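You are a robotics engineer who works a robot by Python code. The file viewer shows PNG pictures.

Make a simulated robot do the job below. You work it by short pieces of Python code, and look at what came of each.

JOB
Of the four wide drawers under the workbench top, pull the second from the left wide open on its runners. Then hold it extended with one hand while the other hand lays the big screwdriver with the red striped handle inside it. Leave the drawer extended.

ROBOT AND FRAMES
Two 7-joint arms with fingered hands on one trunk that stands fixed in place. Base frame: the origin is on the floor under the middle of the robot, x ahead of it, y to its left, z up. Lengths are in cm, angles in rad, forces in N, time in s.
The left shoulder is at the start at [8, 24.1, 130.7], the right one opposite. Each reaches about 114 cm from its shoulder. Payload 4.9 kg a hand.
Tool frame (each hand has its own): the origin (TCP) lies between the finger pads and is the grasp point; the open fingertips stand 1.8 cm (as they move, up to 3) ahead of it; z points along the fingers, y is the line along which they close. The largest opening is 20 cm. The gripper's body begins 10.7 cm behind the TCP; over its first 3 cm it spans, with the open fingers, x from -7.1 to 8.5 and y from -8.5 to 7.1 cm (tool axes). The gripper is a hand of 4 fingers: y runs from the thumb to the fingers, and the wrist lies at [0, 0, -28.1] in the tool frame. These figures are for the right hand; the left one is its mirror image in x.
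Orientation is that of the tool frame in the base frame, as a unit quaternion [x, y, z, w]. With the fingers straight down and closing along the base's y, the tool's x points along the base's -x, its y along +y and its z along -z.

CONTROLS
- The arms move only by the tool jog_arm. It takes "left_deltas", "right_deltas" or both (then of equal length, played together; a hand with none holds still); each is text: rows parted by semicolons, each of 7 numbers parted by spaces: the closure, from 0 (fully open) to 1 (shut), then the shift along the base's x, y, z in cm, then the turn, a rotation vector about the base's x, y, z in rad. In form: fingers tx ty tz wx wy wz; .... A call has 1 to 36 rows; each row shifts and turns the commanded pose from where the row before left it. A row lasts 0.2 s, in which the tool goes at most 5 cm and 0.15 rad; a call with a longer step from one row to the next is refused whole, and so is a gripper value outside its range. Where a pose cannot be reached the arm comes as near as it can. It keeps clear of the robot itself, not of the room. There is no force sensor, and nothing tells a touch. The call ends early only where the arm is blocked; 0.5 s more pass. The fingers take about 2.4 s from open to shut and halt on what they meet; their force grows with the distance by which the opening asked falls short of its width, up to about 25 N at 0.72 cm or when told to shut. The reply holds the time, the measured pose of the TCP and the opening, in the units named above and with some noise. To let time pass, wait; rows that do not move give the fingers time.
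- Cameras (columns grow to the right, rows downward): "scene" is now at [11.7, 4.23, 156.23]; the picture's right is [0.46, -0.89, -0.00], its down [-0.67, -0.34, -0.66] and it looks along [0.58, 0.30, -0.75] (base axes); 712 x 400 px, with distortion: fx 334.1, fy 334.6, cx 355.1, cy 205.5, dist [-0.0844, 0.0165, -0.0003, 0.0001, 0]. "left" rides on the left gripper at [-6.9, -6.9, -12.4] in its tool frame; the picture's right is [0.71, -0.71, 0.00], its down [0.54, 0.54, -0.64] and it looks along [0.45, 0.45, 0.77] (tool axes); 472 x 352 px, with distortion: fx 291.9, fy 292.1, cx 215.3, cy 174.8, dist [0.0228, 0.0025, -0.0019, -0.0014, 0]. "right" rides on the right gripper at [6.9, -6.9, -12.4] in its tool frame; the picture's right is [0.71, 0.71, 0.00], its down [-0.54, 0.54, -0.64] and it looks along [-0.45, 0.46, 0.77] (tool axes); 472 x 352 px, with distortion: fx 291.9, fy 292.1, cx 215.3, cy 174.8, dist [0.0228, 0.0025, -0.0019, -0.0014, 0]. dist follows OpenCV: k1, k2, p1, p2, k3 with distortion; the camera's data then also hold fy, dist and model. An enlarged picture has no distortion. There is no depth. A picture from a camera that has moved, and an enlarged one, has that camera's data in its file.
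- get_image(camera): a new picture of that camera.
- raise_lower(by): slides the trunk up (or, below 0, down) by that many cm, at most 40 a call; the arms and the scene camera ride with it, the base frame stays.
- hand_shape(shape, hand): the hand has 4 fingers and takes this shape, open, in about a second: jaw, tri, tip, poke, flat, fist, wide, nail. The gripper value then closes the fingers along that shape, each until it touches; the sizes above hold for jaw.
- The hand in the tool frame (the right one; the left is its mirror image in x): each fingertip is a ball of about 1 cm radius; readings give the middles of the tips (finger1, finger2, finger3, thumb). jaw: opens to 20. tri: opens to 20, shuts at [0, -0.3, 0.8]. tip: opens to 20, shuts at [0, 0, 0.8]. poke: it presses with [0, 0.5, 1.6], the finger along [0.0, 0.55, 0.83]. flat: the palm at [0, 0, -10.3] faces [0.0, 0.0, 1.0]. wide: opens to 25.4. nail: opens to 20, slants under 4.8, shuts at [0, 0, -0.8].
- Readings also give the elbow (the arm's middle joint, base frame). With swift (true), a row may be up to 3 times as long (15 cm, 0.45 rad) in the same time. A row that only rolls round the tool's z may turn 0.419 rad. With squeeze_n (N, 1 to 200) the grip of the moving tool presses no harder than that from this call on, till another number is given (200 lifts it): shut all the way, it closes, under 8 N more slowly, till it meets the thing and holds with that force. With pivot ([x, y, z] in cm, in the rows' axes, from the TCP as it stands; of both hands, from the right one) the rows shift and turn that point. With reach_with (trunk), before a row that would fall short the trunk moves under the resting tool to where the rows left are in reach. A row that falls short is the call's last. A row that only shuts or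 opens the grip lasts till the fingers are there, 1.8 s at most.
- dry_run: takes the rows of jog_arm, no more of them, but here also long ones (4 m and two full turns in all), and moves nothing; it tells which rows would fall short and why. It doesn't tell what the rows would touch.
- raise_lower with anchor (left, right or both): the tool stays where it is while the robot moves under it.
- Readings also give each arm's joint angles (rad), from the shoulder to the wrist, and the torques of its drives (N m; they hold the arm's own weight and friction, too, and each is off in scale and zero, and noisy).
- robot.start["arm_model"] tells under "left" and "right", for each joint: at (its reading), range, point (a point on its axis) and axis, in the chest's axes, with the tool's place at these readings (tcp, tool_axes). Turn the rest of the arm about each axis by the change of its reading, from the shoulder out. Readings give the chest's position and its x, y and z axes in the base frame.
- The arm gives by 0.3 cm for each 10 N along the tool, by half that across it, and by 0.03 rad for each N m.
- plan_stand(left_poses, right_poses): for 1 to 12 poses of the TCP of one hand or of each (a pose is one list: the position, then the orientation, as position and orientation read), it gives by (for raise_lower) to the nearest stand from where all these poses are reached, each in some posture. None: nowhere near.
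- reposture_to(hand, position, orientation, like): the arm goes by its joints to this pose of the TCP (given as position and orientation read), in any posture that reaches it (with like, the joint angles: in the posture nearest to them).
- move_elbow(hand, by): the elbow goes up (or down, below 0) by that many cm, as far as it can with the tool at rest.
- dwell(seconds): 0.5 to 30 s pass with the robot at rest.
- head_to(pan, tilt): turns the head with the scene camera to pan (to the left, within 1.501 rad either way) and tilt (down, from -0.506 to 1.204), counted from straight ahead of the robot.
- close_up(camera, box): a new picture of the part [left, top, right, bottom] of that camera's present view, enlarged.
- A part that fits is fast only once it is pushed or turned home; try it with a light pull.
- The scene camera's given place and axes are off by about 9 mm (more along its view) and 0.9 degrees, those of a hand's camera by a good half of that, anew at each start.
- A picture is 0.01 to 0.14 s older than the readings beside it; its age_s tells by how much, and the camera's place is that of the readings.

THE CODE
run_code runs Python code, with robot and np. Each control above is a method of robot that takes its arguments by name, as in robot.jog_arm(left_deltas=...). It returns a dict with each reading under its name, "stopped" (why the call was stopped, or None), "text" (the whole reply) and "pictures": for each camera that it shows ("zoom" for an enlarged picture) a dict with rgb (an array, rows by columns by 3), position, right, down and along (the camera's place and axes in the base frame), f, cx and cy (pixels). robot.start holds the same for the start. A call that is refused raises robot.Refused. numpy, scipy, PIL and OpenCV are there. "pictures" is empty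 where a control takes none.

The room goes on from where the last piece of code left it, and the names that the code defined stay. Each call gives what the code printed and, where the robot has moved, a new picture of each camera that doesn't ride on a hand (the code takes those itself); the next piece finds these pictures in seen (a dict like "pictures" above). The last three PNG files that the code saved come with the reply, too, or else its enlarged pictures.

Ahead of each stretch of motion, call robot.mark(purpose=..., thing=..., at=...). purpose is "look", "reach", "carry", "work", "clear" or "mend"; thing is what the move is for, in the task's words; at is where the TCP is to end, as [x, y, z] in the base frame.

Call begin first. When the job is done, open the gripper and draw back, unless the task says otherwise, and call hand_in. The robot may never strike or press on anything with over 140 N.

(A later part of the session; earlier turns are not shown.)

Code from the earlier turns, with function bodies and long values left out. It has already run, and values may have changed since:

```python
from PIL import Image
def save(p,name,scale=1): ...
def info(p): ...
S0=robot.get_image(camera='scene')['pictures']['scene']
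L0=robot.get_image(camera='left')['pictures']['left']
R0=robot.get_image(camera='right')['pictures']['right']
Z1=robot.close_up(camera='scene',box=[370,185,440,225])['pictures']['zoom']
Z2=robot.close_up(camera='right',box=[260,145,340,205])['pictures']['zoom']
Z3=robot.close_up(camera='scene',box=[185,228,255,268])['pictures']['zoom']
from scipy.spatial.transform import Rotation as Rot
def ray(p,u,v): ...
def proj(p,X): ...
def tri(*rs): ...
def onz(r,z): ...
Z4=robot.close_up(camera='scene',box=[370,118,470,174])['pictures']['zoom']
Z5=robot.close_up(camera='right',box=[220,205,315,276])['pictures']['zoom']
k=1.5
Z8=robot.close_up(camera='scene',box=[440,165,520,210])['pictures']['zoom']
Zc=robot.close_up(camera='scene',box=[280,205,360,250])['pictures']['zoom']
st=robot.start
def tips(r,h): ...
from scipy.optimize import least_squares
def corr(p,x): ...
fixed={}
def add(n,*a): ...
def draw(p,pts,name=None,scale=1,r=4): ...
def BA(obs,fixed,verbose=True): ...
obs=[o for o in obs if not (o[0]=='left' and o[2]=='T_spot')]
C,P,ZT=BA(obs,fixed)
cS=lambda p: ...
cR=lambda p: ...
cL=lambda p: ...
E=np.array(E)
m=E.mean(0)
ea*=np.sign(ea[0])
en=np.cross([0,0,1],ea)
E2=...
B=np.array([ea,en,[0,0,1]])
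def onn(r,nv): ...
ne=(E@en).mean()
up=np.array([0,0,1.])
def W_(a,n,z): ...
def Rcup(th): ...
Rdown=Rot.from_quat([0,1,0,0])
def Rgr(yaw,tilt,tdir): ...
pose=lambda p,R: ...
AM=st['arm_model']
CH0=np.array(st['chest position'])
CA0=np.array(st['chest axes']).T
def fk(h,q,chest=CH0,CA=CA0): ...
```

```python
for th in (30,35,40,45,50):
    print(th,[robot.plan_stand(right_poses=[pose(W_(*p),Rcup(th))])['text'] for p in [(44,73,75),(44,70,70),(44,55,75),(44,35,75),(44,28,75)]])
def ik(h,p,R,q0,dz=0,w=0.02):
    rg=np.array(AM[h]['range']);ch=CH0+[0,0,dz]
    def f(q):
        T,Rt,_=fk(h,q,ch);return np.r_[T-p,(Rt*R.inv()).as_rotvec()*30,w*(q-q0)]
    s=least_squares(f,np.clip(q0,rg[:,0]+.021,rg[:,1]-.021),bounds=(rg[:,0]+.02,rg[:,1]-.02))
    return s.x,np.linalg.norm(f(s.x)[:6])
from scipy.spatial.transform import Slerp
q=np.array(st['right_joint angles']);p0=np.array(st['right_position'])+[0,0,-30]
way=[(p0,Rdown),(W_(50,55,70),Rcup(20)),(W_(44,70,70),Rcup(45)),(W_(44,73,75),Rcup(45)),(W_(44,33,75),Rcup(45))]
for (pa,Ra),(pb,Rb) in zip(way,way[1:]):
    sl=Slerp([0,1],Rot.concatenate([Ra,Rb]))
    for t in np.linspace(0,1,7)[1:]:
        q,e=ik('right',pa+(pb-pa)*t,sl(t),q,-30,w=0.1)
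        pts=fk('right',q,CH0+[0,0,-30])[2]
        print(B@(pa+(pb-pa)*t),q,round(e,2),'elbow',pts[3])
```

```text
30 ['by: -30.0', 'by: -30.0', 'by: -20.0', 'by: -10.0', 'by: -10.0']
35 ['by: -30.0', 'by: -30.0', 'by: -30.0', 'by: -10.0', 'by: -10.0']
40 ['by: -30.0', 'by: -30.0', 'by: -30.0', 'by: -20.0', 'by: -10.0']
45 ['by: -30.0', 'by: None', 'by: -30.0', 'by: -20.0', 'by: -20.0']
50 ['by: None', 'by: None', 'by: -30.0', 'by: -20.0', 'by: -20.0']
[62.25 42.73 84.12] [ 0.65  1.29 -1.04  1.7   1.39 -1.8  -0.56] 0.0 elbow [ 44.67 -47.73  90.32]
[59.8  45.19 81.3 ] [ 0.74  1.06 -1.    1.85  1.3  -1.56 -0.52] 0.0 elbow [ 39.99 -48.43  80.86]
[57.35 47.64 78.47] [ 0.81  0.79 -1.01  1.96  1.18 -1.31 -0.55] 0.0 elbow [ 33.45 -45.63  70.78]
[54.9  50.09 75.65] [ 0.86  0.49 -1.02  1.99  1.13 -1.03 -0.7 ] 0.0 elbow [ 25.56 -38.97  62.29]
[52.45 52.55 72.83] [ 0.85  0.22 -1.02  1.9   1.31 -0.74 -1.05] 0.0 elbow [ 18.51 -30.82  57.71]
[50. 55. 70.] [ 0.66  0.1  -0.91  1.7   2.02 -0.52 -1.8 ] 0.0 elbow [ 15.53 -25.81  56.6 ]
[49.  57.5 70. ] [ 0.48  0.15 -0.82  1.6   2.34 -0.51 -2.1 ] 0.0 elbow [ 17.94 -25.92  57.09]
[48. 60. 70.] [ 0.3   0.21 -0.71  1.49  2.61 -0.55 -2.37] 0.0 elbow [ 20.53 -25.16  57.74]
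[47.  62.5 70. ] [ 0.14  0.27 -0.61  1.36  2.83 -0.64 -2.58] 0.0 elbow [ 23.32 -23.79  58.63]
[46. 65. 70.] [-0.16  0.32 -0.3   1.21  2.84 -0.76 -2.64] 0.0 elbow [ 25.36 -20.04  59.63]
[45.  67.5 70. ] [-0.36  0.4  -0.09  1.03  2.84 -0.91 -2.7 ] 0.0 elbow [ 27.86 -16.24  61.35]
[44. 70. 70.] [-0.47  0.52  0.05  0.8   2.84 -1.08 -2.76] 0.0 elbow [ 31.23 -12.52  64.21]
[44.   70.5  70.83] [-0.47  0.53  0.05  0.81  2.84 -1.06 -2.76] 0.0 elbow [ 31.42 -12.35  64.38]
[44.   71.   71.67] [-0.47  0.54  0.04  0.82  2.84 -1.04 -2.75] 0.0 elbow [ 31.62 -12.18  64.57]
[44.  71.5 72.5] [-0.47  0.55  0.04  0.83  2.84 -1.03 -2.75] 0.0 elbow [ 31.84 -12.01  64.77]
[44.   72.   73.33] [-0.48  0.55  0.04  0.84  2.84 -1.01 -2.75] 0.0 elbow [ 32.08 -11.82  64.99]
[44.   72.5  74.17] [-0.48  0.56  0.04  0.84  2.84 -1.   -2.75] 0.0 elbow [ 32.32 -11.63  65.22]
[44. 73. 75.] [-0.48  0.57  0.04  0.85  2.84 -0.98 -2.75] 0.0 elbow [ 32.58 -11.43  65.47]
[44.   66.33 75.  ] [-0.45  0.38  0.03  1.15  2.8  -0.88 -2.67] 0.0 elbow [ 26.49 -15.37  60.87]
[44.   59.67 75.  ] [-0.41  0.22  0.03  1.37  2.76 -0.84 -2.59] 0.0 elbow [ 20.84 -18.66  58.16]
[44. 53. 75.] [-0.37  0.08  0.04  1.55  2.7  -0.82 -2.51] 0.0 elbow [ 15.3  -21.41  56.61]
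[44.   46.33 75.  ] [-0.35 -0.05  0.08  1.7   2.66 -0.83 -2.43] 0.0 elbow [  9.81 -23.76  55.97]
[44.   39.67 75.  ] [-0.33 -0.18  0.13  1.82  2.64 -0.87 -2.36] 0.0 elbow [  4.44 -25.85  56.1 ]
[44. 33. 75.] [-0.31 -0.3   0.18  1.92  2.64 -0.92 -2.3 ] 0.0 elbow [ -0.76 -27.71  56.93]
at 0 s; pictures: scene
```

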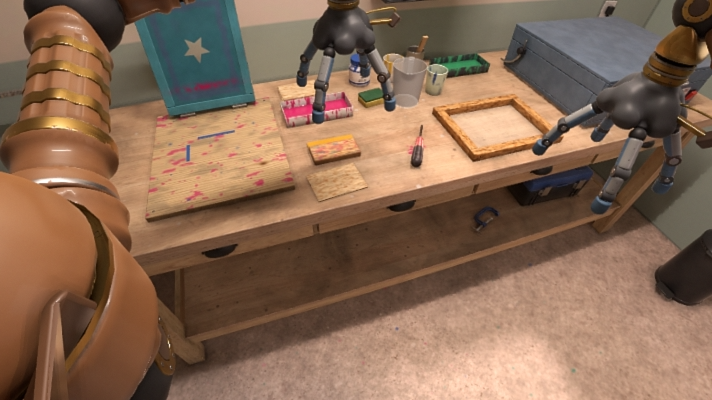

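```python
q=np.array(st['left_joint angles']);pl=fk('left',q)[0]
for dz in range(0,-33,-4):
    q,e=ik('left',pl,Rdown,q,dz,w=0.1);print(dz,q,round(e,2),fk('left',q,CH0+[0,0,dz])[2][3])
for tilt in (8,12,15,20):
    q2,e=ik('left',np.array([94.5,21.7,90.2]),Rgr(14,tilt,14),q,-32,w=0.1);print(tilt,q2,round(e,2))
    print(robot.plan_stand(left_poses=[pose([94.5,21.7,90.2],Rgr(14,tilt,14))],right_poses=[pose(W_(44,73,75),Rcup(40))])['text'])
```

```text
0 [ 0.95  1.82 -1.5   1.56 -1.33  1.65 -0.94] 0.0 [ 36.44  56.96 142.01]
-4 [ 0.94  1.86 -1.46  1.52 -1.29  1.69 -0.96] 0.0 [ 36.35  56.3  140.  ]
-8 [ 0.93  1.9  -1.43  1.48 -1.25  1.74 -0.98] 0.0 [ 36.3   55.48 137.96]
-12 [ 0.92  1.95 -1.4   1.42 -1.22  1.79 -1.  ] 0.0 [ 36.3   54.47 135.87]
-16 [ 0.9   1.99 -1.37  1.35 -1.19  1.84 -1.02] 0.0 [ 36.37  53.27 133.76]
-20 [ 0.87  2.03 -1.36  1.27 -1.17  1.89 -1.05] 0.0 [ 36.52  51.84 131.6 ]
-24 [ 0.84  2.08 -1.35  1.18 -1.16  1.95 -1.09] 0.0 [ 36.76  50.12 129.4 ]
-28 [ 0.8   2.14 -1.37  1.07 -1.12  1.99 -1.15] 0.0 [ 36.76  47.89 127.75]
-32 [ 0.82  2.14 -1.3   1.07 -1.15  1.99 -1.14] 2.39 [ 36.14  48.33 124.04]
8 [ 0.23  1.82 -1.61  0.55 -1.48  1.64 -1.01] 0.0
by: None
12 [ 0.32  1.83 -1.6   0.74 -1.51  1.57 -0.9 ] 0.0
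by: None
15 [ 0.37  1.83 -1.6   0.85 -1.53  1.53 -0.84] 0.0
by: -30.0
20 [ 0.43  1.83 -1.59  1.   -1.6   1.46 -0.75] 0.0
by: -30.0
at 0 s; pictures: scene
```

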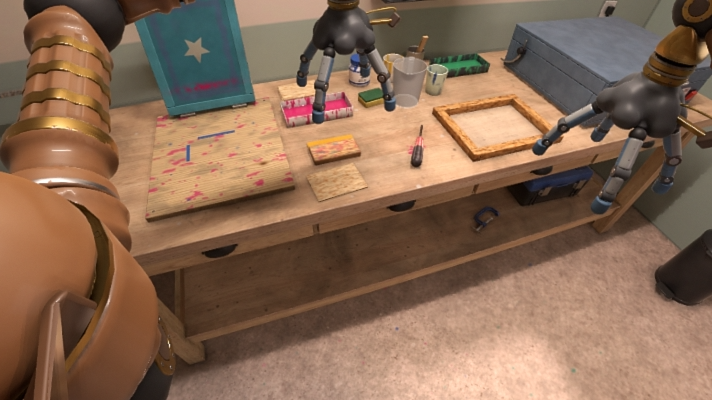

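```python
robot.mark(purpose='reach',thing='second drawer from the left, its cup pull',at=[float(v) for v in W_(44,73,75)])
r=robot.raise_lower(by=-14);print(r['stopped'])
r=robot.raise_lower(by=-17,anchor='left');print(r['text'])
r=robot.hand_shape(shape='tip',hand='right');print(r['text'])
Z10=robot.close_up(camera='scene',box=[370,100,470,156])['pictures']['zoom']
S1=robot.get_image(camera='scene')['pictures']['scene'];R1=robot.get_image(camera='right')['pictures']['right']
print(proj(cS(S1),W_(44,73,75)))
save(R1,'r.png',2);save(Z10,'z1.png')
```

```text
None
time: 5.6
left_position: [72.84, 36.24, 103.35]
left_orientation: [0.0, 1.0, -0.001, -0.001]
left_grip_width: 19.96
left_shape: jaw
left_fingertips: [[-11.0, -0.03, 0.83], [0.02, 11.0, 0.79], [10.99, -0.05, 0.75], [0.02, -10.96, 0.83]]
left_joint angles: [0.892, 2.0, -1.37, 1.333, -1.187, 1.845, -1.03]
left_joint torques: [0.8, 31.45, 12.47, -3.34, -0.2, -0.43, -0.04]
left_elbow: [36.42, 52.93, 119.04]
right_position: [74.06, -17.59, 85.82]
right_orientation: [-0.001, 1.0, -0.002, -0.002]
right_grip_width: 19.99
right_shape: jaw
right_fingertips: [[10.95, 0.02, 0.81], [0.02, 10.88, 0.82], [-10.88, 0.02, 0.85], [-0.01, -11.0, 0.82]]
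right_joint angles: [0.572, 1.468, -1.121, 1.55, 1.442, -2.014, -0.649]
right_joint torques: [-1.91, 30.8, 11.73, 0.66, 0.16, -0.01, 0.15]
right_elbow: [47.5, -44.88, 97.18]
trunk travel left (down, up): [-1.5, 82.5]
chest position: [0.78, 0.21, 99.82]
chest axes: [[1.0, 0.0, -0.0061], [0.0, 1.0, -0.0015], [0.0061, 0.0015, 1.0]]
head pan, tilt: [0.475, 0.846]
time: 6.5
left_position: [72.85, 36.24, 103.31]
left_orientation: [0.0, 1.0, -0.001, -0.001]
left_grip_width: 19.96
left_shape: jaw
left_fingertips: [[-11.0, -0.03, 0.83], [0.02, 11.0, 0.79], [10.99, -0.05, 0.75], [0.02, -10.96, 0.83]]
left_joint angles: [0.892, 2.0, -1.372, 1.333, -1.187, 1.845, -1.03]
left_joint torques: [0.23, 31.54, 12.76, -3.26, -0.07, -0.35, -0.05]
left_elbow: [36.42, 52.93, 119.04]
right_position: [74.06, -17.6, 85.79]
right_orientation: [0.0, 1.0, -0.002, -0.002]
right_grip_width: 19.99
right_shape: tip
right_fingertips: [[14.49, 0.0, -1.25], [0.02, 10.88, 0.82], [-14.35, -0.02, -1.23], [-0.01, -11.0, 0.82]]
right_joint angles: [0.574, 1.468, -1.121, 1.55, 1.442, -2.014, -0.649]
right_joint torques: [-1.46, 30.77, 11.88, 0.54, 0.25, 0.02, 0.09]
right_elbow: [47.44, -45.2, 97.38]
trunk travel left (down, up): [-1.5, 82.5]
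chest position: [0.79, 0.21, 99.81]
chest axes: [[1.0, 0.0, -0.0062], [0.0, 1.0, -0.0015], [0.0062, 0.0015, 1.0]]
head pan, tilt: [0.475, 0.846]
[[418.67 128.75]]
at 7 s; pictures: scene, r.png, z1.png
```

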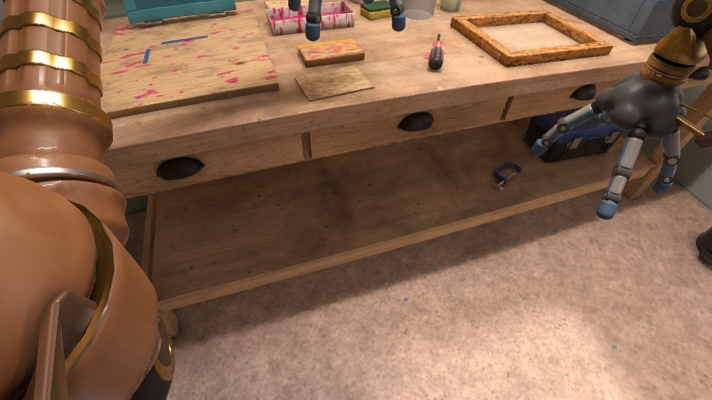

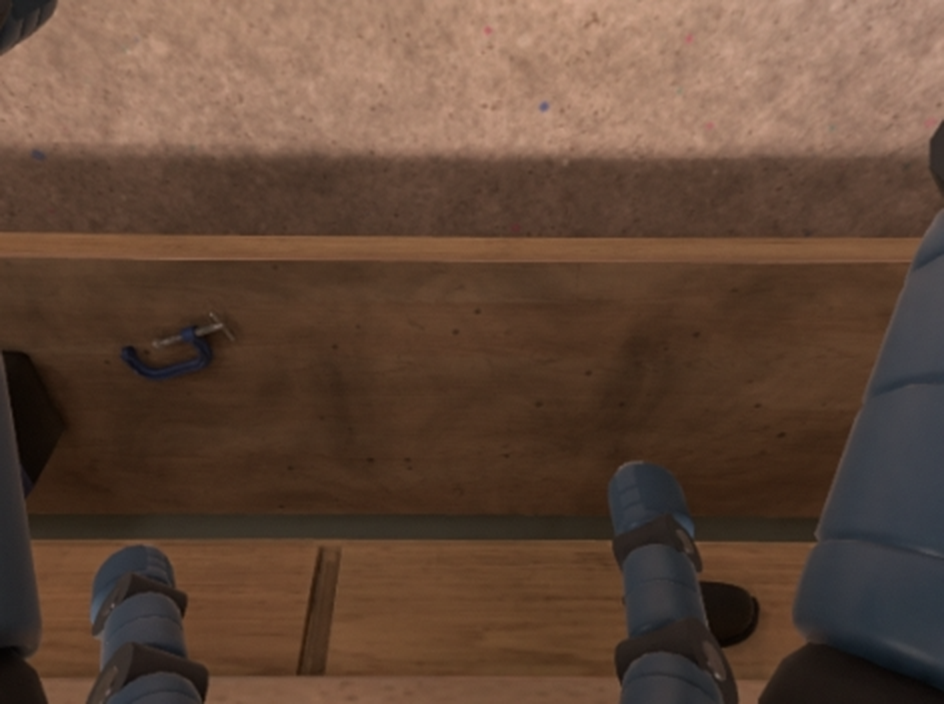

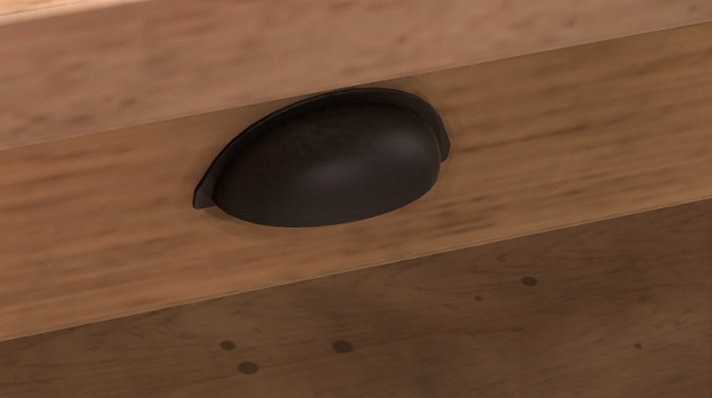

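```python
Z11=robot.close_up(camera='scene',box=[390,24,480,75])['pictures']['zoom']
Z12=robot.close_up(camera='scene',box=[470,85,550,130])['pictures']['zoom']
Z13=robot.close_up(camera='right',box=[120,255,210,322])['pictures']['zoom']
Z14=robot.close_up(camera='right',box=[310,270,400,337])['pictures']['zoom']
save(Z11,'z1.png',1.5);save(Z12,'z2.png')
W=Image.new('RGB',(944,352));W.paste(Image.fromarray(Z13['rgb']),(0,0));W.paste(Image.fromarray(np.clip(Z14['rgb']*2.,0,255).astype(np.uint8)),(472,0));W.save('z3.png')
```

```text
at 7 s; pictures: z1.png, z2.png, z3.png
```

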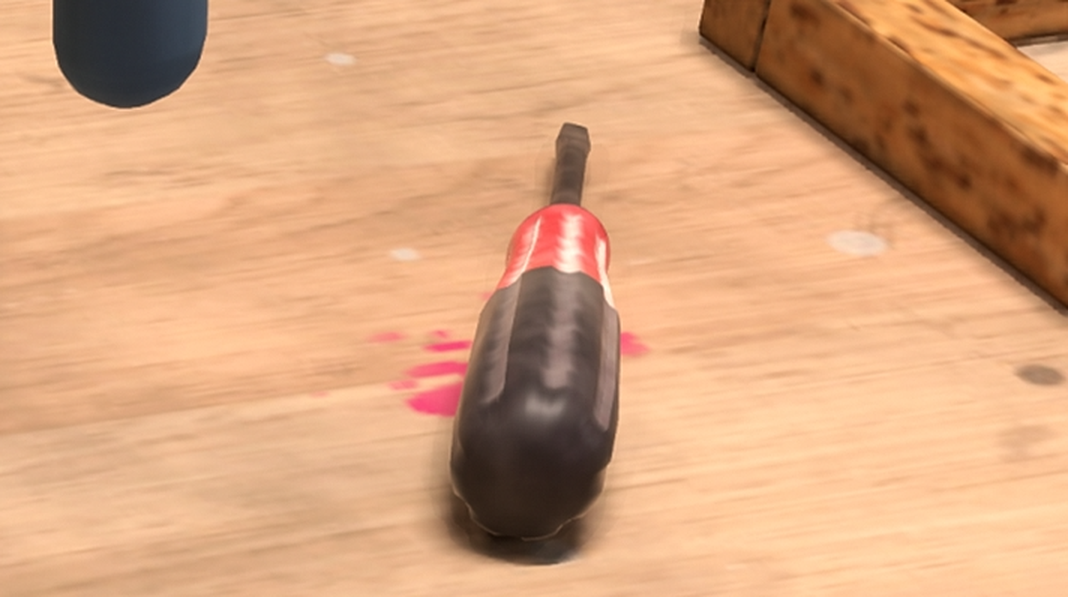

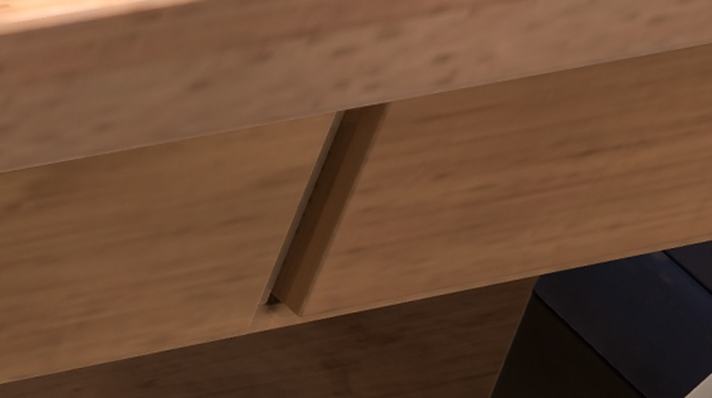

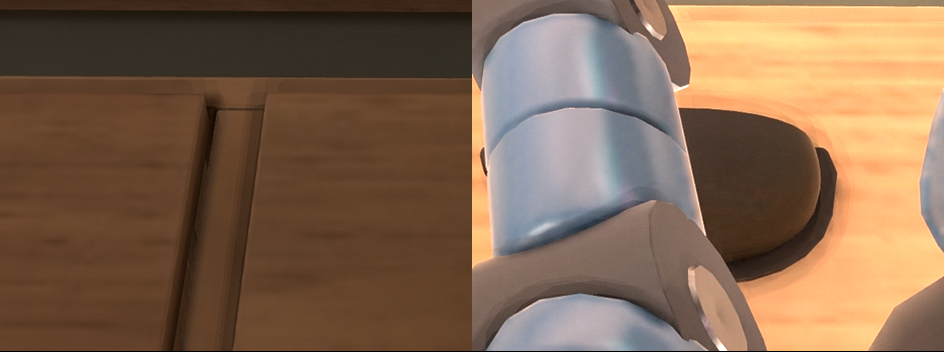

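```python
add('cupL',('scene',Z10,194,208),('right',Z14,826-472,148))
add('cupR',('scene',Z10,447,161))
add('d2rb',('scene',Z12,253,320),('right',Z13,266,94))
add('d3lb',('scene',Z12,302,315),('right',Z13,205,94))
add('tip',('scene',Z11,574/1.5,124/1.5))
add('T_ws',('scene',Z11,404/1.5,254/1.5))
add('T_knot',('scene',Z11,1040/1.5,374/1.5))
add('T_ws2',('scene',Z11,857/1.5,242/1.5),('scene',Z4,510,129))
C,P,ZT=BA(obs,fixed)
for n in ['cupL','cupR','d2rb','d3lb','T_spot','tip']: print(n,B@P[n])
cc=(B@P['cupL']+B@P['cupR'])/2
def cupmesh(c,A,D,H):
    pts=[]
    for ph in np.linspace(0,np.pi/2,5):
        for t in np.linspace(0,np.pi,25):
            pts.append(W_(c[0]+A*np.cos(t),c[1]-D*np.sin(t)*np.cos(ph),c[2]+H*np.sin(t)*np.sin(ph)))
    return np.array(pts)
M=cupmesh(cc+[0,0.1,-0.1],4.65,2.6,4.0)
def bright(p,g=1.8):
    q=dict(p);q['rgb']=np.clip(255*(p['rgb']/255.)**0.6,0,255).astype(np.uint8);return q
W=Image.new('RGB',(1424,750))
W.paste(draw(bright(cS(Z10)),M,r=1),(0,0));W.paste(draw(bright(cS(Z1)),M,r=1),(712,0));W.paste(draw(bright(cR(Z2)),M,r=1),(0,398));W.paste(draw(bright(cR(Z14)),M,r=1),(712,398));W.save('z1.png')
```

```text
scene [ 0.29 -0.36  0.79] [ 0.24  1.44 -0.  ]
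left [-0.77  0.07  0.11] [-0.09 -0.24  0.02]
right [ 0.17 -0.05  0.76] [-0.17  0.01 -0.2 ]
table z 87.76653239990407 0.13932856865567725 cost 16.042962551641054
T_knot [103.37  11.81  87.76] [0.28 0.15 0.14]
T_pink [100.16  20.98  87.77] [0.24 0.18 0.15]
T_spot [81.97 16.78 87.77] [0.19 0.13 0.14]
T_ws [102.5   27.27  87.76] [0.26 0.17 0.14]
T_ws2 [108.64  17.45  87.77] [0.34 0.17 0.15]
b1 [64.53 47.27 90.06] [0.23 0.27 0.43]
b2 [36.85 75.75 89.72] [0.31 0.52 0.49]
card1 [74.7  29.88 87.72] [0.27 0.36 0.34]
card2 [63.18 39.1  88.71] [0.22 0.21 0.4 ]
card3 [69.9  47.4  87.98] [0.23 0.29 0.49]
cupL [80.57 25.   74.9 ] [0.19 0.14 0.14]
cupR [87.77 17.64 74.92] [0.23 0.14 0.19]
d2rb [103.65   1.81  70.82] [0.23 0.15 0.15]
d3lb [105.01   0.39  70.84] [0.24 0.15 0.16]
tip [110.12  25.36  88.56] [0.31 0.19 0.18]
[[-0.5  0.5  0.6 -1.4 -0.1  2.5  0.9 -1.6 -0.  -0.   0.2 -0.7 -0.2 -0.2
   0.2  0.1 -0.4 -0.2 -0.  -0.   0.7  0.1 -0.1  1.   0.1 -0.  -0.6  0.1
  -0.7  0.2  0.7 -0.2  0.3 -0.2  0.2  0.3  0.1 -0.5  0.1 -0.1 -0.   0.6
  -0.2 -0.1  0.1 -0.1 -0.6 -0.   0.  -0.   0.  -0. ]
 [ 0.8  0.1 -0.7 -0.3 -0.3  0.9  1.1  0.1 -0.  -0.   0.3  0.7  0.3 -0.4
   0.2  0.5  0.  -0.2  0.2  0.  -0.5  0.2 -0.  -0.1  0.5  0.3 -0.2 -0.2
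  -0.3 -0.3  0.4  0.3  0.3  0.3  0.1  0.1  0.3 -0.2  0.3  0.5 -0.7 -0.6
  -0.8  0.7 -0.  -0.8 -0.2  0.4 -0.1 -0.2 -0.1  0. ]]
cupL [38.91 74.85 74.9 ]
cupR [49.21 74.79 74.92]
d2rb [71.62 74.94 70.82]
d3lb [73.6  74.91 70.84]
T_spot [45.74 70.06 87.77]
tip [59.43 96.11 88.56]
at 7 s; pictures: z1.png
```

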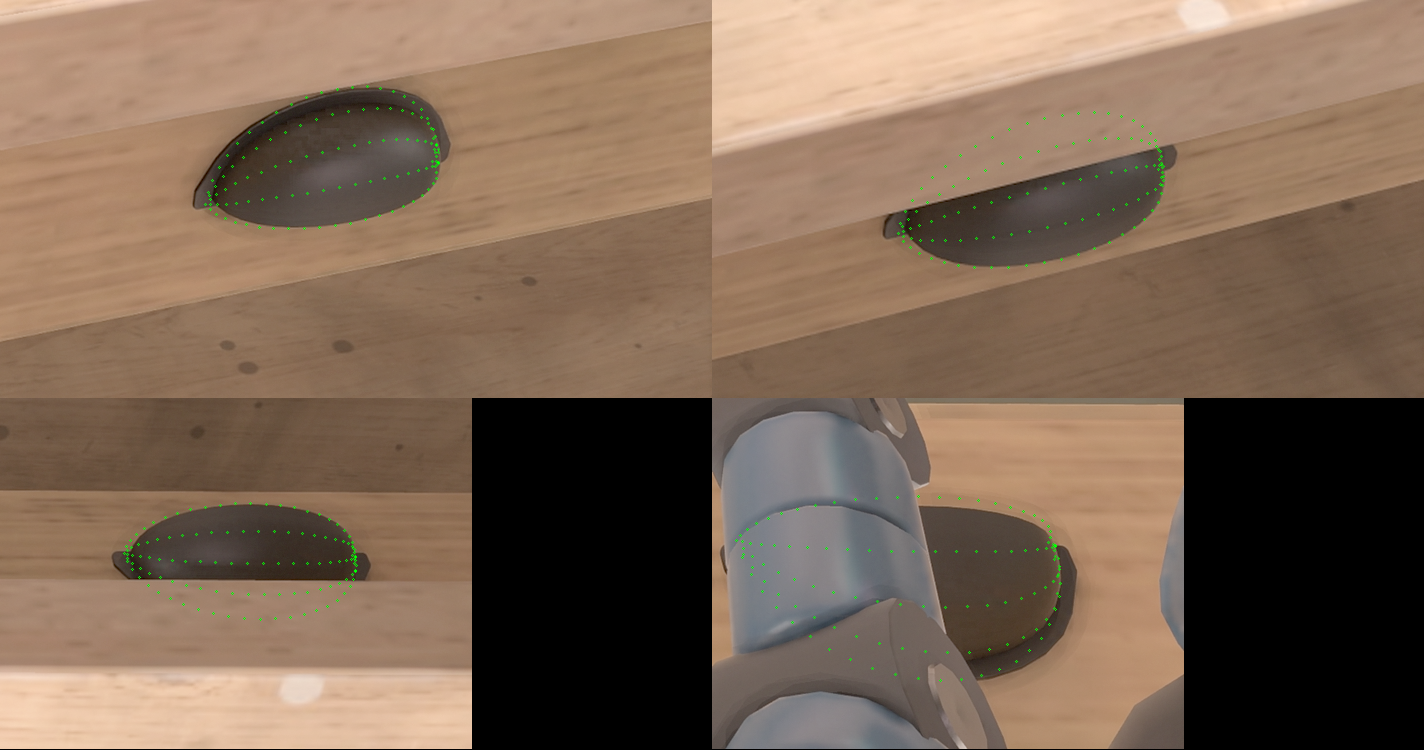

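```python
from scipy.interpolate import CubicSpline
def cur(r,h): return np.array(r[h+'_position']),Rot.from_quat(r[h+'_orientation'])
def rows_from(ps,Rs,gs):
    out=[]
    for i in range(1,len(ps)):
        d=ps[i]-ps[i-1];w=(Rs[i]*Rs[i-1].inv()).as_rotvec()
        out.append([gs[i],*d,*w])
    return np.array(out)
def txt(rows): return '; '.join(' '.join('%.4f'%v for v in r) for r in rows)
def ease(N,a=0.25):
    t=(np.arange(N)+.5)/N;v=np.minimum(1,np.minimum(t,1-t)/a+0.1);s=np.r_[0,np.cumsum(v)];return s/s[-1]
def bez(P_,s):
    P_=[np.array(p,float) for p in P_]
    while len(P_)>1: P_=[a*(1-s)+b*s for a,b in zip(P_,P_[1:])]
    return P_[0]
def path(ctrl,Ra,Rb,g0,g1,N,rs=(0,1),gs=(0,1),a=0.25):
    S=ease(N,a);sl=Slerp([0,1],Rot.concatenate([Ra,Rb]))
    f=lambda s,r:float(np.clip((s-r[0])/(r[1]-r[0]),0,1))
    ps=[bez(ctrl,s) for s in S];Rs=[sl(f(s,rs)) for s in S];g=[g0+(g1-g0)*f(s,gs) for s in S]
    rows=rows_from(ps,Rs,g)
    assert np.linalg.norm(rows[:,1:4],axis=1).max()<5 and np.linalg.norm(rows[:,4:],axis=1).max()<0.15,(np.linalg.norm(rows[:,1:4],axis=1).max(),np.linalg.norm(rows[:,4:],axis=1).max())
    return rows
p0,Rr=cur(r,'right')
for th in (40,45):
  for flip in (0,1):
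    Rt=Rcup(th)*Rot.from_rotvec([0,0,np.pi*flip])
    rows=path([p0,W_(52,52,70),W_(44,66,68)],Rr,Rt,0,0.8,26)
    ext=[[0.8,*(W_(44,73,75)-W_(44,66,68))/2,0,0,0]]*2+[[1,*W_(0,-5,0),0,0,0]]*8
    print(th,flip,robot.dry_run(right_deltas=txt(np.r_[rows,ext]))['text'])
```

```text
40 0 every row is in reach
right fingertips at the last pose, as now bent (base frame): [[43.6, 1.4, 74.4], [49.8, -12.8, 84.0], [63.8, -19.2, 74.3], [59.8, -2.8, 67.2]]
40 1 every row is in reach
right fingertips at the last pose, as now bent (base frame): [[63.8, -19.1, 74.4], [59.7, -2.9, 67.3], [43.5, 1.3, 74.3], [49.8, -12.8, 84.1]]
45 0 every row is in reach
right fingertips at the last pose, as now bent (base frame): [[43.6, 1.4, 74.3], [49.2, -13.3, 83.4], [63.8, -19.1, 74.2], [60.3, -2.4, 67.9]]
45 1 every row is in reach
right fingertips at the last pose, as now bent (base frame): [[63.9, -19.1, 74.3], [60.2, -2.4, 67.9], [43.6, 1.3, 74.2], [49.2, -13.3, 83.5]]
at 7 s; pictures: scene
```

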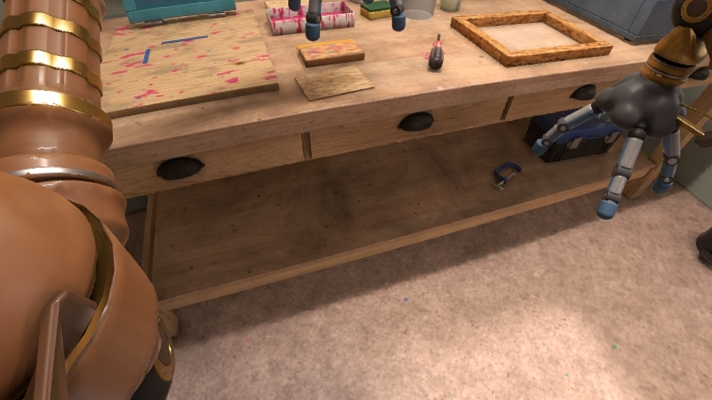

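```python
TH=45
rows=path([p0,W_(52,52,70),W_(44.06,66,68)],Rr,Rcup(TH),0,0.8,24,gs=(0,0.7))
# clearance check
p=p0.copy();R=Rr;mx=[]
for w in rows:
    p=p+w[1:4];R=Rot.from_rotvec(w[4:])*R;o=1+10*(1-w[0])
    T=p+R.apply([[14.5,0,-1.25],[-14.5,0,-1.25],[0,o,.8],[0,-o,.8],[8,-8,-12.4]]);mx.append((T@en).max())
print(np.array(mx))
assert max(mx)<70
r=robot.jog_arm(right_deltas=txt(rows));print(r['text'])
print(B@np.array(r['right_position']))
R2=robot.get_image(camera='right')['pictures']['right']
draw(bright(cR(R2)),np.r_[M,tips(r,'right')],'r.png',2,r=1)
```

```text
[50.73 51.03 51.46 51.99 52.62 53.31 53.96 54.56 55.15 55.71 56.28 56.86
 57.46 58.09 58.77 59.51 60.98 62.69 64.38 65.81 66.95 67.81 68.39 68.69]
time: 12.7
left_position: [72.84, 36.24, 103.3]
left_orientation: [0.0, 1.0, -0.001, -0.001]
left_grip_width: 19.96
left_shape: jaw
left_fingertips: [[-11.0, -0.03, 0.83], [0.02, 11.0, 0.79], [10.99, -0.05, 0.75], [0.02, -10.96, 0.83]]
left_joint angles: [0.887, 2.002, -1.372, 1.33, -1.187, 1.847, -1.03]
left_joint torques: [0.28, 31.34, 12.74, -3.48, -0.1, -0.37, -0.09]
left_elbow: [36.53, 52.63, 119.15]
right_position: [77.78, 14.97, 68.09]
right_orientation: [0.149, 0.354, 0.852, 0.356]
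right_grip_width: 4.05
right_shape: tip
right_fingertips: [[14.6, -0.06, -1.28], [-0.09, 2.9, 0.78], [-14.53, -0.01, -1.29], [-0.02, -2.99, 0.79]]
right_joint angles: [-0.393, 0.389, -0.051, 1.007, 2.876, -1.012, -2.74]
right_joint torques: [-2.12, 24.26, -1.25, 13.27, 0.7, -1.16, 0.19]
right_elbow: [27.34, -15.88, 59.87]
right joints allow a turn about the tool's z of: [5.585, -0.349]
trunk travel left (down, up): [-1.5, 82.5]
chest position: [0.66, 0.26, 99.59]
chest axes: [[1.0, 0.0, -0.0054], [0.0, 1.0, -0.0028], [0.0054, 0.0028, 1.0]]
head pan, tilt: [0.475, 0.846]
[44.08 65.81 68.09]
at 13 s; pictures: scene, r.png
```

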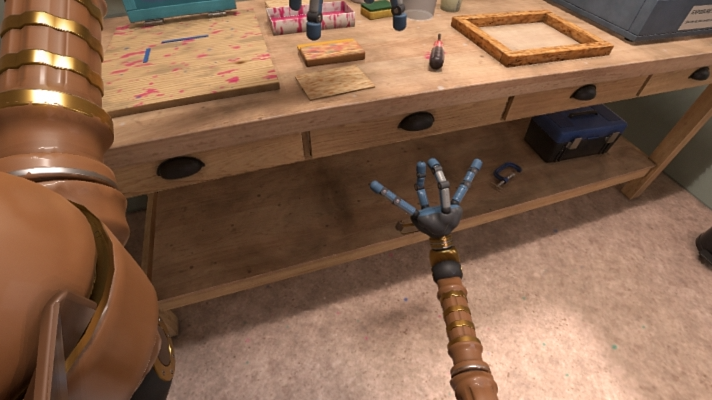

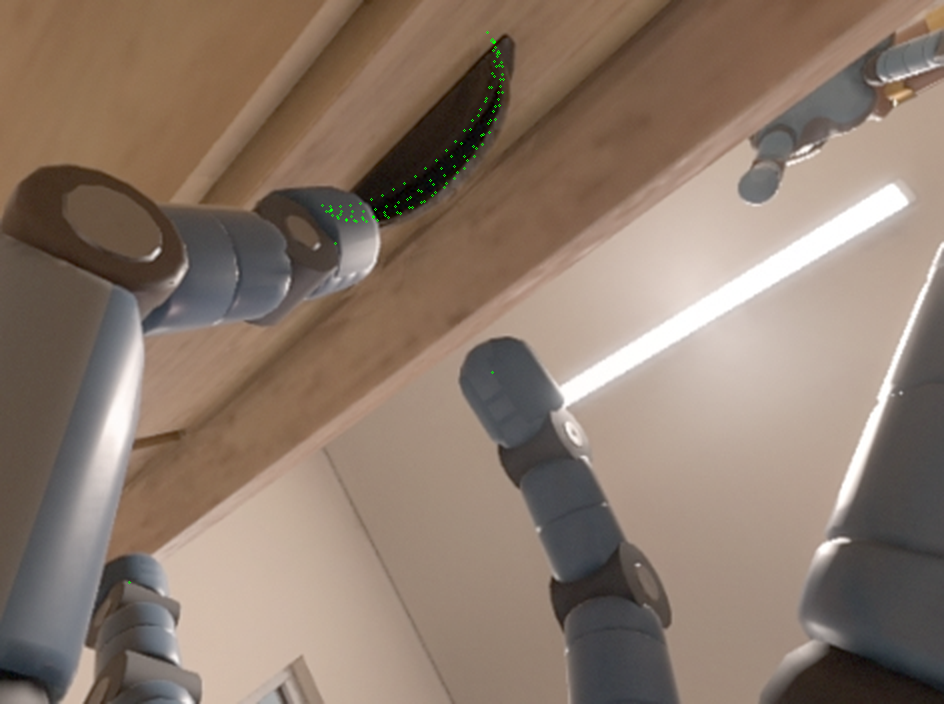

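```python
Z15=robot.close_up(camera='right',box=[150,10,290,135])['pictures']['zoom']
Z16=robot.close_up(camera='scene',box=[365,105,495,240])['pictures']['zoom']
q=dict(Z15);q['rgb']=np.clip(255*(Z15['rgb']/255.)**0.5*1.2,0,255).astype(np.uint8);save(q,'z1.png',2.5)
draw(bright(cS(Z16)),tips(r,'right'),'z2.png',2)
```

```text
at 13 s; pictures: z1.png, z2.png
```

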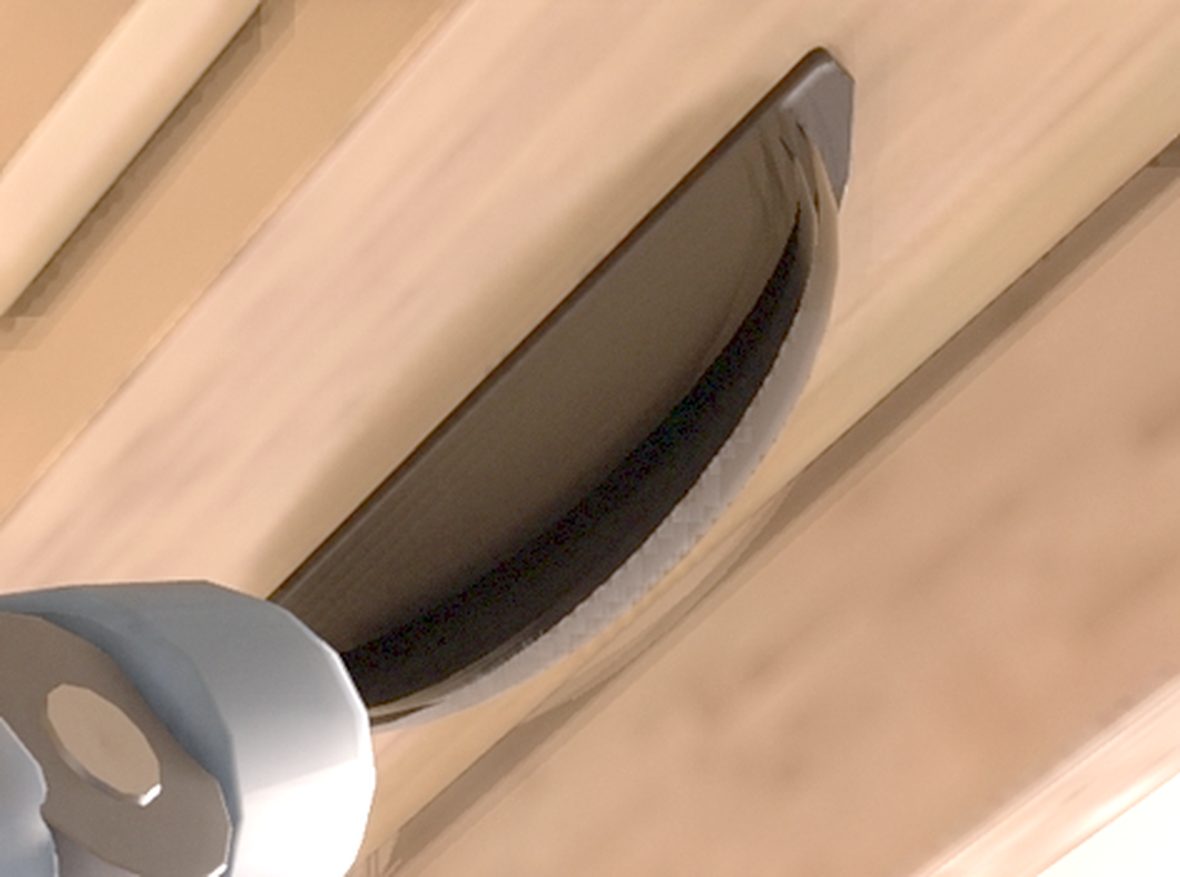

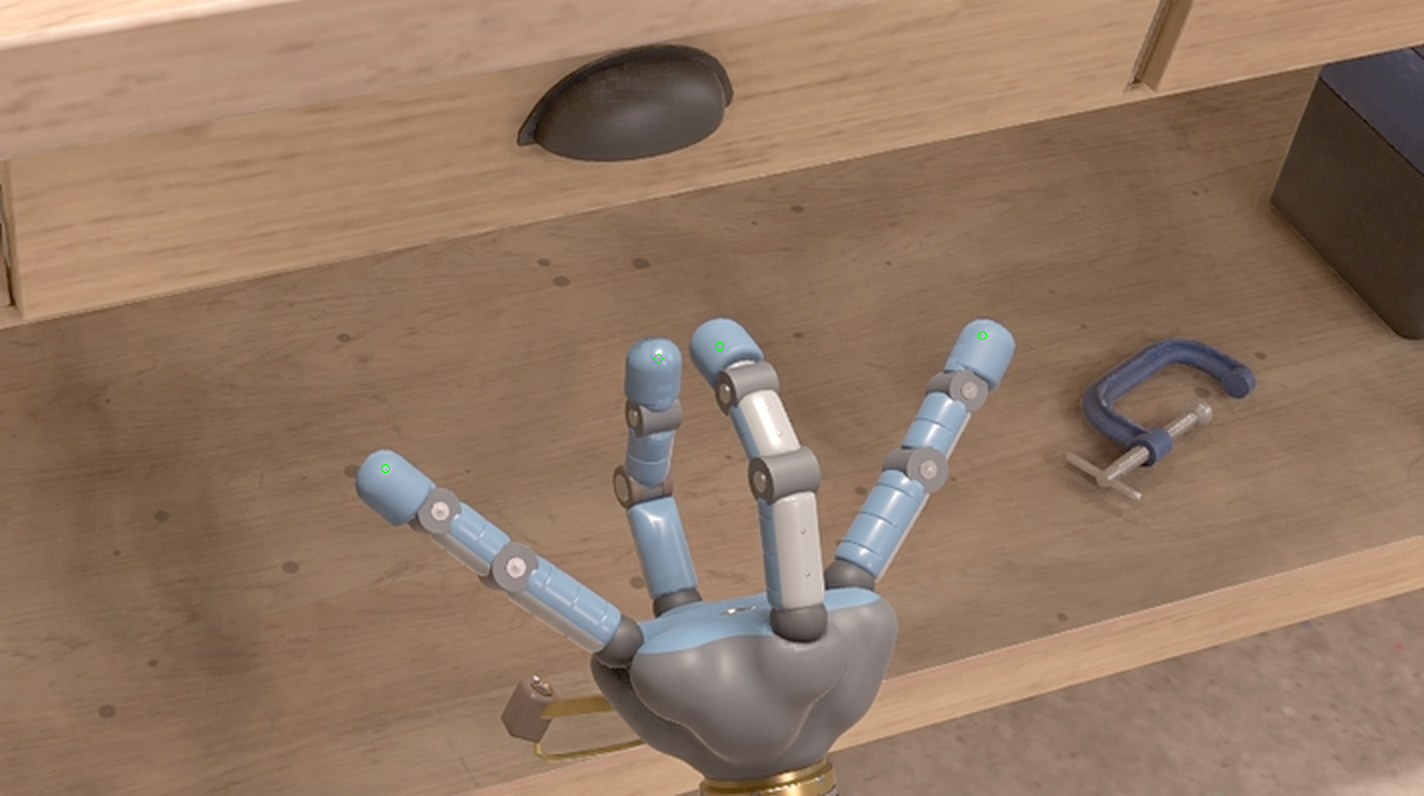

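```python
add('cupL',('right',Z15,828/2.5,52/2.5),('scene',Z16,518/2,145/2))
add('cupR',('scene',Z16,731/2,104/2))
tr2=tips(r,'right')
for i,(u,v) in enumerate([(385,478),(718,344),(983,344),(653,362)]): obs.append(('scene',Z16,'ts%d'%i,u/2,v/2));fixed['ts%d'%i]=tr2[i]
C,P,ZT=BA(obs,fixed,False);print(C,ZT)
for n in ['cupL','cupR','d2rb','d3lb','T_spot','tip']: print(n,B@P[n])
def ona(r_,av):
    o,d=r_;return o+d*(av-o@ea)/(d@ea)
cz=cR(Z15)
# plate bottom edge
print('plate edge',[B@onn(ray(cz,u/2.5,v/2.5),74.8) for u,v in [(780,95),(600,280),(400,478),(290,592)]])
# rim curves : find a=44 crossing
inner=[(800,290),(765,375),(720,450),(670,515),(620,570),(560,622),(490,668),(420,700)]
outer=[(835,290),(810,385),(775,450),(715,530),(660,585),(590,640),(510,688),(420,720)]
for z in (74.7,75.0,75.3):
    print(z,'inner',np.array([B@onz(ray(cz,u/2.5,v/2.5),z) for u,v in inner])[:,:2].T)
    print(z,'scene',np.array([B@onz(ray(cS(Z16),u/2,v/2),z) for u,v in [(560,154),(590,160),(620,161),(650,157),(680,148),(705,136)]])[:,:2].T)
    print(z,'top',np.array([B@onz(ray(cR(Z2),*uv),z) for uv in [(170,120),(245,106),(320,120)]])[:,:2].T)
pT,RT=cur(r,'right')
def tool_on_x(pic,u,v,x):
    o,d=ray(pic,u,v);o=RT.inv().apply(o-pT);d=RT.inv().apply(d);return o+d*(x-o[0])/d[0]
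for nme,(u,v) in dict(tPIP=(112,222),tDIP=(302,228),fPIP=(645,578),fDIP=(573,432)).items(): print(nme,tool_on_x(cR(R2),u/2,v/2,1.1))
for nme,(u,v) in dict(tPIP=(623,488),tDIP=(632,417),fPIP=(761,481),fDIP=(725,392)).items(): print(nme,tool_on_x(cS(Z16),u/2,v/2,1.1))
```

```text
{'scene': array([ 0.31, -0.39,  0.69,  0.  ,  0.03, -0.  ]), 'left': array([-0.77,  0.07,  0.11, -0.  , -0.  ,  0.  ]), 'right': array([ 0.11, -0.14,  0.52, -0.  ,  0.  , -0.01])} 87.90740446700943
cupL [38.84 74.59 75.08]
cupR [49.14 74.6  75.08]
d2rb [71.57 74.82 70.94]
d3lb [73.55 74.79 70.96]
T_spot [45.67 69.87 87.91]
tip [59.33 95.9  88.72]
plate edge [array([39.47, 74.8 , 75.35]), array([42.07, 74.8 , 75.39]), array([45.23, 74.8 , 75.34]), array([47.22, 74.8 , 75.38])]
74.7 inner [[40.3  41.05 41.84 42.64 43.42 44.29 45.26 46.18]
 [72.68 72.26 71.98 71.83 71.75 71.77 71.93 72.23]]
74.7 scene [[40.53 41.61 42.83 44.21 45.77 47.23]
 [73.88 73.1  72.65 72.54 72.75 73.23]]
74.7 top [[47.   44.13 40.97]
 [73.08 72.33 73.  ]]
75.0 inner [[40.35 41.1  41.91 42.73 43.51 44.4  45.38 46.32]
 [72.84 72.41 72.14 71.97 71.9  71.92 72.09 72.38]]
75.0 scene [[40.32 41.39 42.61 43.98 45.53 46.98]
 [73.51 72.74 72.29 72.17 72.38 72.86]]
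75.0 top [[47.09 44.24 41.1 ]
 [72.85 72.1  72.77]]
75.3 inner [[40.39 41.16 41.98 42.81 43.6  44.5  45.5  46.45]
 [73.   72.57 72.29 72.12 72.04 72.07 72.24 72.54]]
75.3 scene [[40.11 41.18 42.38 43.75 45.29 46.73]
 [73.14 72.37 71.93 71.81 72.02 72.49]]
75.3 top [[47.19 44.35 41.23]
 [72.61 71.87 72.53]]
tPIP [ 1.1  -6.94 -4.74]
tDIP [ 1.1  -4.44 -1.6 ]
fPIP [ 1.1   6.56 -4.6 ]
fDIP [ 1.1   4.72 -1.07]
tPIP [ 1.1  -6.91 -4.92]
tDIP [ 1.1  -4.38 -1.62]
fPIP [ 1.1   6.67 -4.87]
fDIP [ 1.1   5.06 -1.08]
at 13 s; pictures: none, as the robot has not moved
```

```python
RC=Rcup(TH)
def tcp_for_thumb(a,n,z,w): return W_(a,n,z)-RC.apply([0,-(1+w/2),0.8])
pT,RT=cur(r,'right')
tgt=tcp_for_thumb(44.0,73.2,73.3,2.4)
rows=path([pT,tgt-[0,0,2.5],tgt],RT,RC,0.8,0.88,7,gs=(0,0.6),a=0.4)
r=robot.jog_arm(right_deltas=txt(rows));print(r['stopped'],r['right_grip_width'],r['right_joint angles'],r['right_joint torques'])
print(B@tgt,B@np.array(r['right_position']),tips(r,'right')@B.T,(cur(r,'right')[1]*RC.inv()).as_rotvec()*57.3)
Z17=robot.close_up(camera='right',box=[140,40,340,220])['pictures']['zoom']
Z18=robot.close_up(camera='scene',box=[385,105,455,160])['pictures']['zoom']
M=cupmesh([44.0,74.75,75.15],4.6,2.85,3.7)
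def bright(p,g=0.55):
    q=dict(p);q['rgb']=np.clip(255*(p['rgb']/255.)**g,0,255).astype(np.uint8);return q
draw(bright(cR(Z17)),np.r_[M[:25],tips(r,'right')],'z1.png',2.5,r=2)
draw(bright(cS(Z18)),np.r_[M[:25],tips(r,'right')],'z2.png',1.5,r=2)
```

```text
None 2.48 [-0.665, 0.52, 0.398, 0.986, 2.569, -0.979, -2.599] [-2.79, 28.74, -4.77, 13.0, 1.0, -1.2, 0.03]
[44.   71.08 74.29] [44.08 71.09 74.48] [[29.77 70.33 73.66]
 [44.11 70.3  75.98]
 [58.45 70.32 73.73]
 [44.12 72.84 73.56]] [ 0.01 -0.33 -0.03]
at 15 s; pictures: scene, z1.png, z2.png
```

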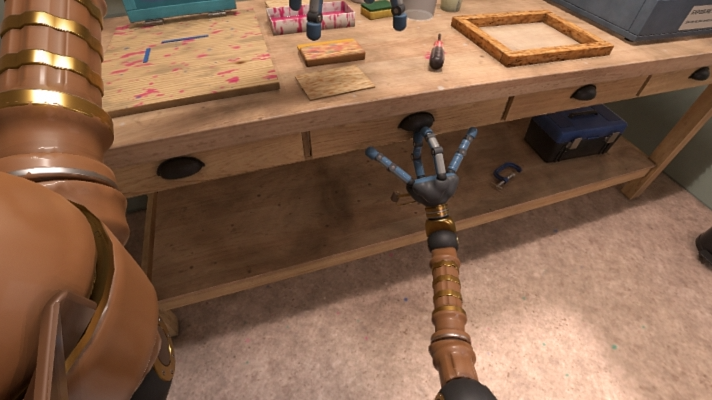

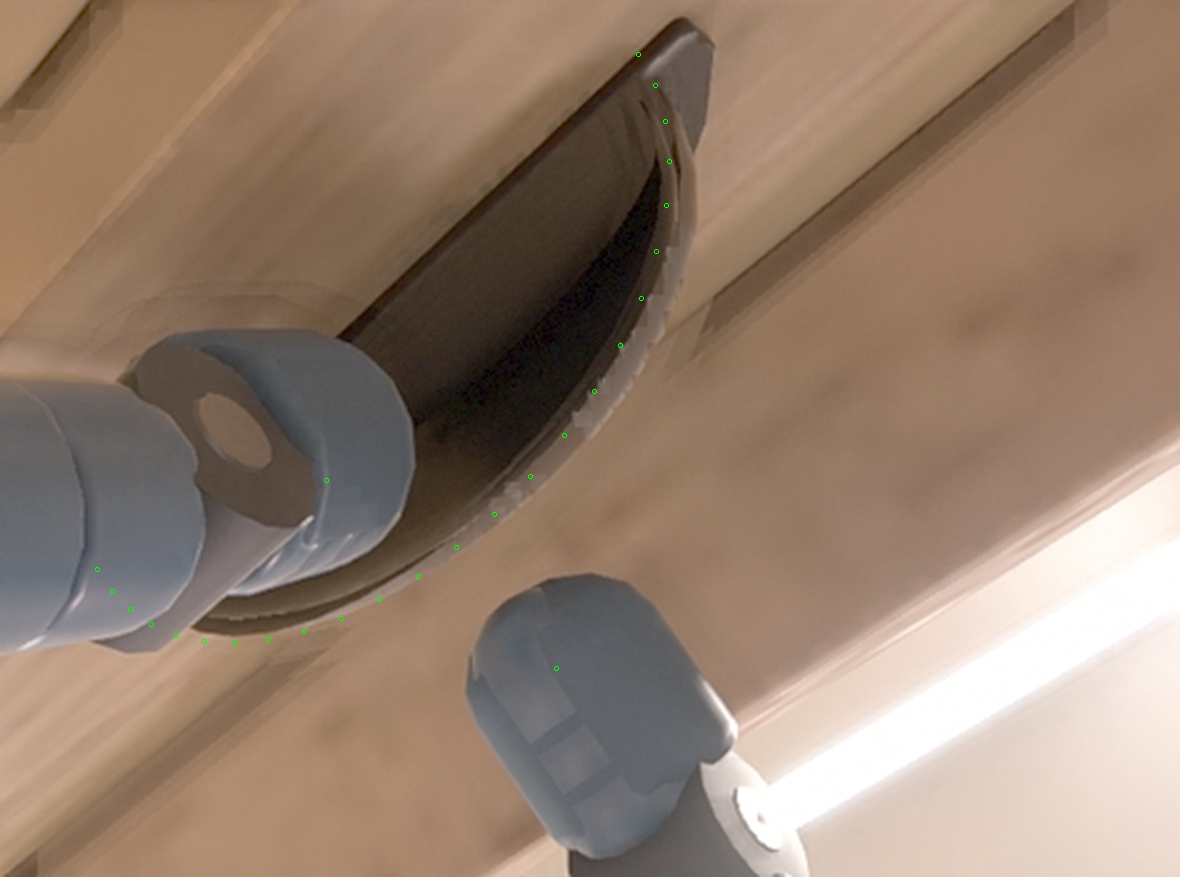

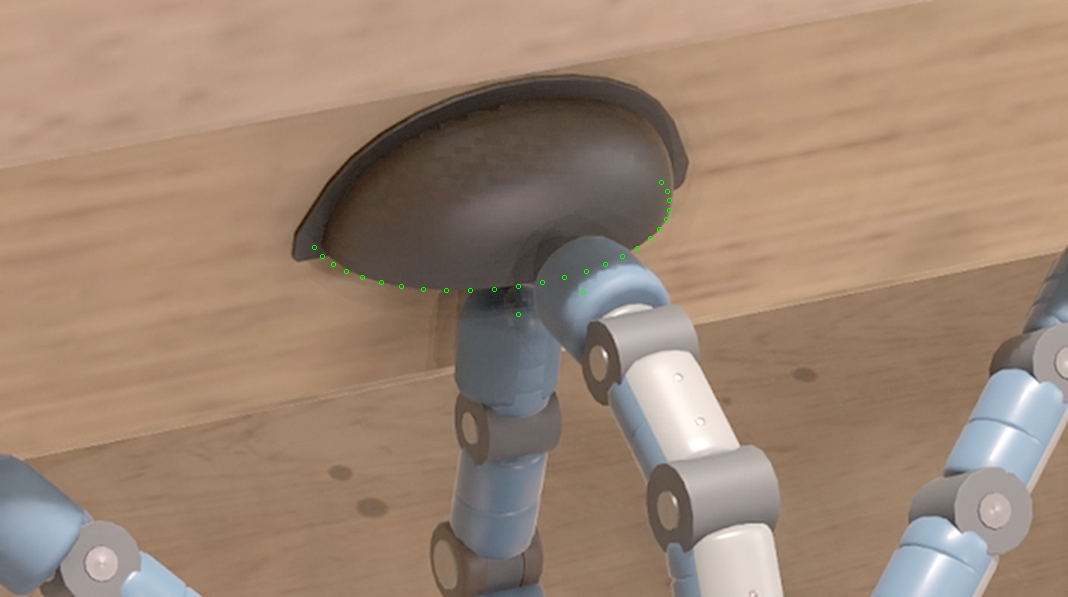

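```python
print(r['text'])
g=robot.get_image(camera='right');print(g['text'])
pT,RT=cur(r,'right')
for nme,(u,v) in dict(tDIP=(233,430),fDIP=(760,817)).items(): 
    t=tool_on_x(cR(Z17),u/2.5,v/2.5,1.1);print(nme,t,B@(pT+RT.apply(t)))
for nme,(u,v) in dict(tPIP=(445,563),tDIP=(469,428),fPIP=(666,505),fDIP=(597,358)).items():
    t=tool_on_x(cS(Z18),u/1.5,v/1.5,1.1);print(nme,t,B@(pT+RT.apply(t)))
print('ftip',B@tri(ray(cR(Z17),568/2.5,668/2.5),ray(cS(Z18),592/1.5,290/1.5))[0],tri(ray(cR(Z17),568/2.5,668/2.5),ray(cS(Z18),592/1.5,290/1.5))[1])
for nme,a,b in [('tDIP',(233,430),(469,428)),('fDIP',(760,817),(597,358)),('corner',(690,22),(295,260))]:
    X,e=tri(ray(cR(Z17),a[0]/2.5,a[1]/2.5),ray(cS(Z18),b[0]/1.5,b[1]/1.5));print(nme,B@X,e)
print('ttip',B@ona(ray(cR(Z17),315/2.5,445/2.5),44.1))
print('plate edge',[B@onn(ray(cR(Z17),u/2.5,v/2.5),74.6) for u,v in [(620,75),(480,205),(360,322)]])
print('rim',np.array([B@onz(ray(cR(Z17),u/2.5,v/2.5),75.15) for u,v in [(640,310),(570,415),(500,485),(420,555),(330,600)]]))
```

```text
time: 14.6
left_position: [72.84, 36.26, 103.3]
left_orientation: [0.0, 1.0, -0.001, -0.001]
left_grip_width: 19.96
left_shape: jaw
left_fingertips: [[-11.0, -0.03, 0.83], [0.02, 11.0, 0.79], [10.99, -0.05, 0.75], [0.02, -10.96, 0.83]]
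left_joint angles: [0.887, 2.002, -1.372, 1.33, -1.187, 1.847, -1.03]
left_joint torques: [0.19, 32.5, 12.91, -3.12, -0.1, -0.36, -0.05]
left_elbow: [36.42, 52.82, 119.16]
right_position: [81.54, 18.68, 74.48]
right_orientation: [0.145, 0.352, 0.853, 0.357]
right_grip_width: 2.48
right_shape: tip
right_fingertips: [[14.32, 0.01, -1.08], [-0.03, 1.62, 0.5], [-14.36, -0.02, -1.11], [-0.03, -1.89, 0.58]]
right_joint angles: [-0.665, 0.52, 0.398, 0.986, 2.569, -0.979, -2.599]
right_joint torques: [-2.79, 28.74, -4.77, 13.0, 1.0, -1.2, 0.03]
right_elbow: [29.05, -9.46, 62.84]
right joints allow a turn about the tool's z of: [5.585, -0.524]
trunk travel left (down, up): [-1.5, 82.5]
chest position: [0.67, 0.29, 99.61]
chest axes: [[1.0, 0.0, -0.0056], [0.0, 1.0, -0.0031], [0.0056, 0.0031, 1.0]]
head pan, tilt: [0.475, 0.846]
taken
tDIP [ 1.1  -3.64 -1.82] [43.   72.4  70.62]
fDIP [ 1.1   3.5  -1.32] [42.98 67.68 76.  ]
tPIP [ 1.1  -6.35 -4.83] [43.02 72.2  66.58]
tDIP [ 1.1  -3.4  -1.78] [43.   72.26 70.82]
fPIP [ 1.1   5.82 -4.75] [42.98 63.62 75.2 ]
fDIP [ 1.1   3.92 -1.19] [42.97 67.47 76.4 ]
ftip [44.14 70.18 76.16] [0.10098696408418285, 0.1009869640841853]
tDIP [43.07 72.42 70.69] [0.029188620318507556, 0.029188620318513957]
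fDIP [43.08 67.67 76.24] [0.019552199694977946, 0.019552199694977904]
corner [38.82 74.56 75.05] [0.006278099041590653, 0.006278099041605028]
ttip [44.1  73.28 73.71]
plate edge [array([39.63, 74.6 , 74.93]), array([41.55, 74.6 , 74.88]), array([43.47, 74.6 , 74.93])]
rim [[40.82 72.64 75.15]
 [42.06 72.24 75.15]
 [43.16 72.13 75.15]
 [44.44 72.09 75.15]
 [45.76 72.37 75.15]]
at 15 s; pictures: none, as the robot has not moved
```

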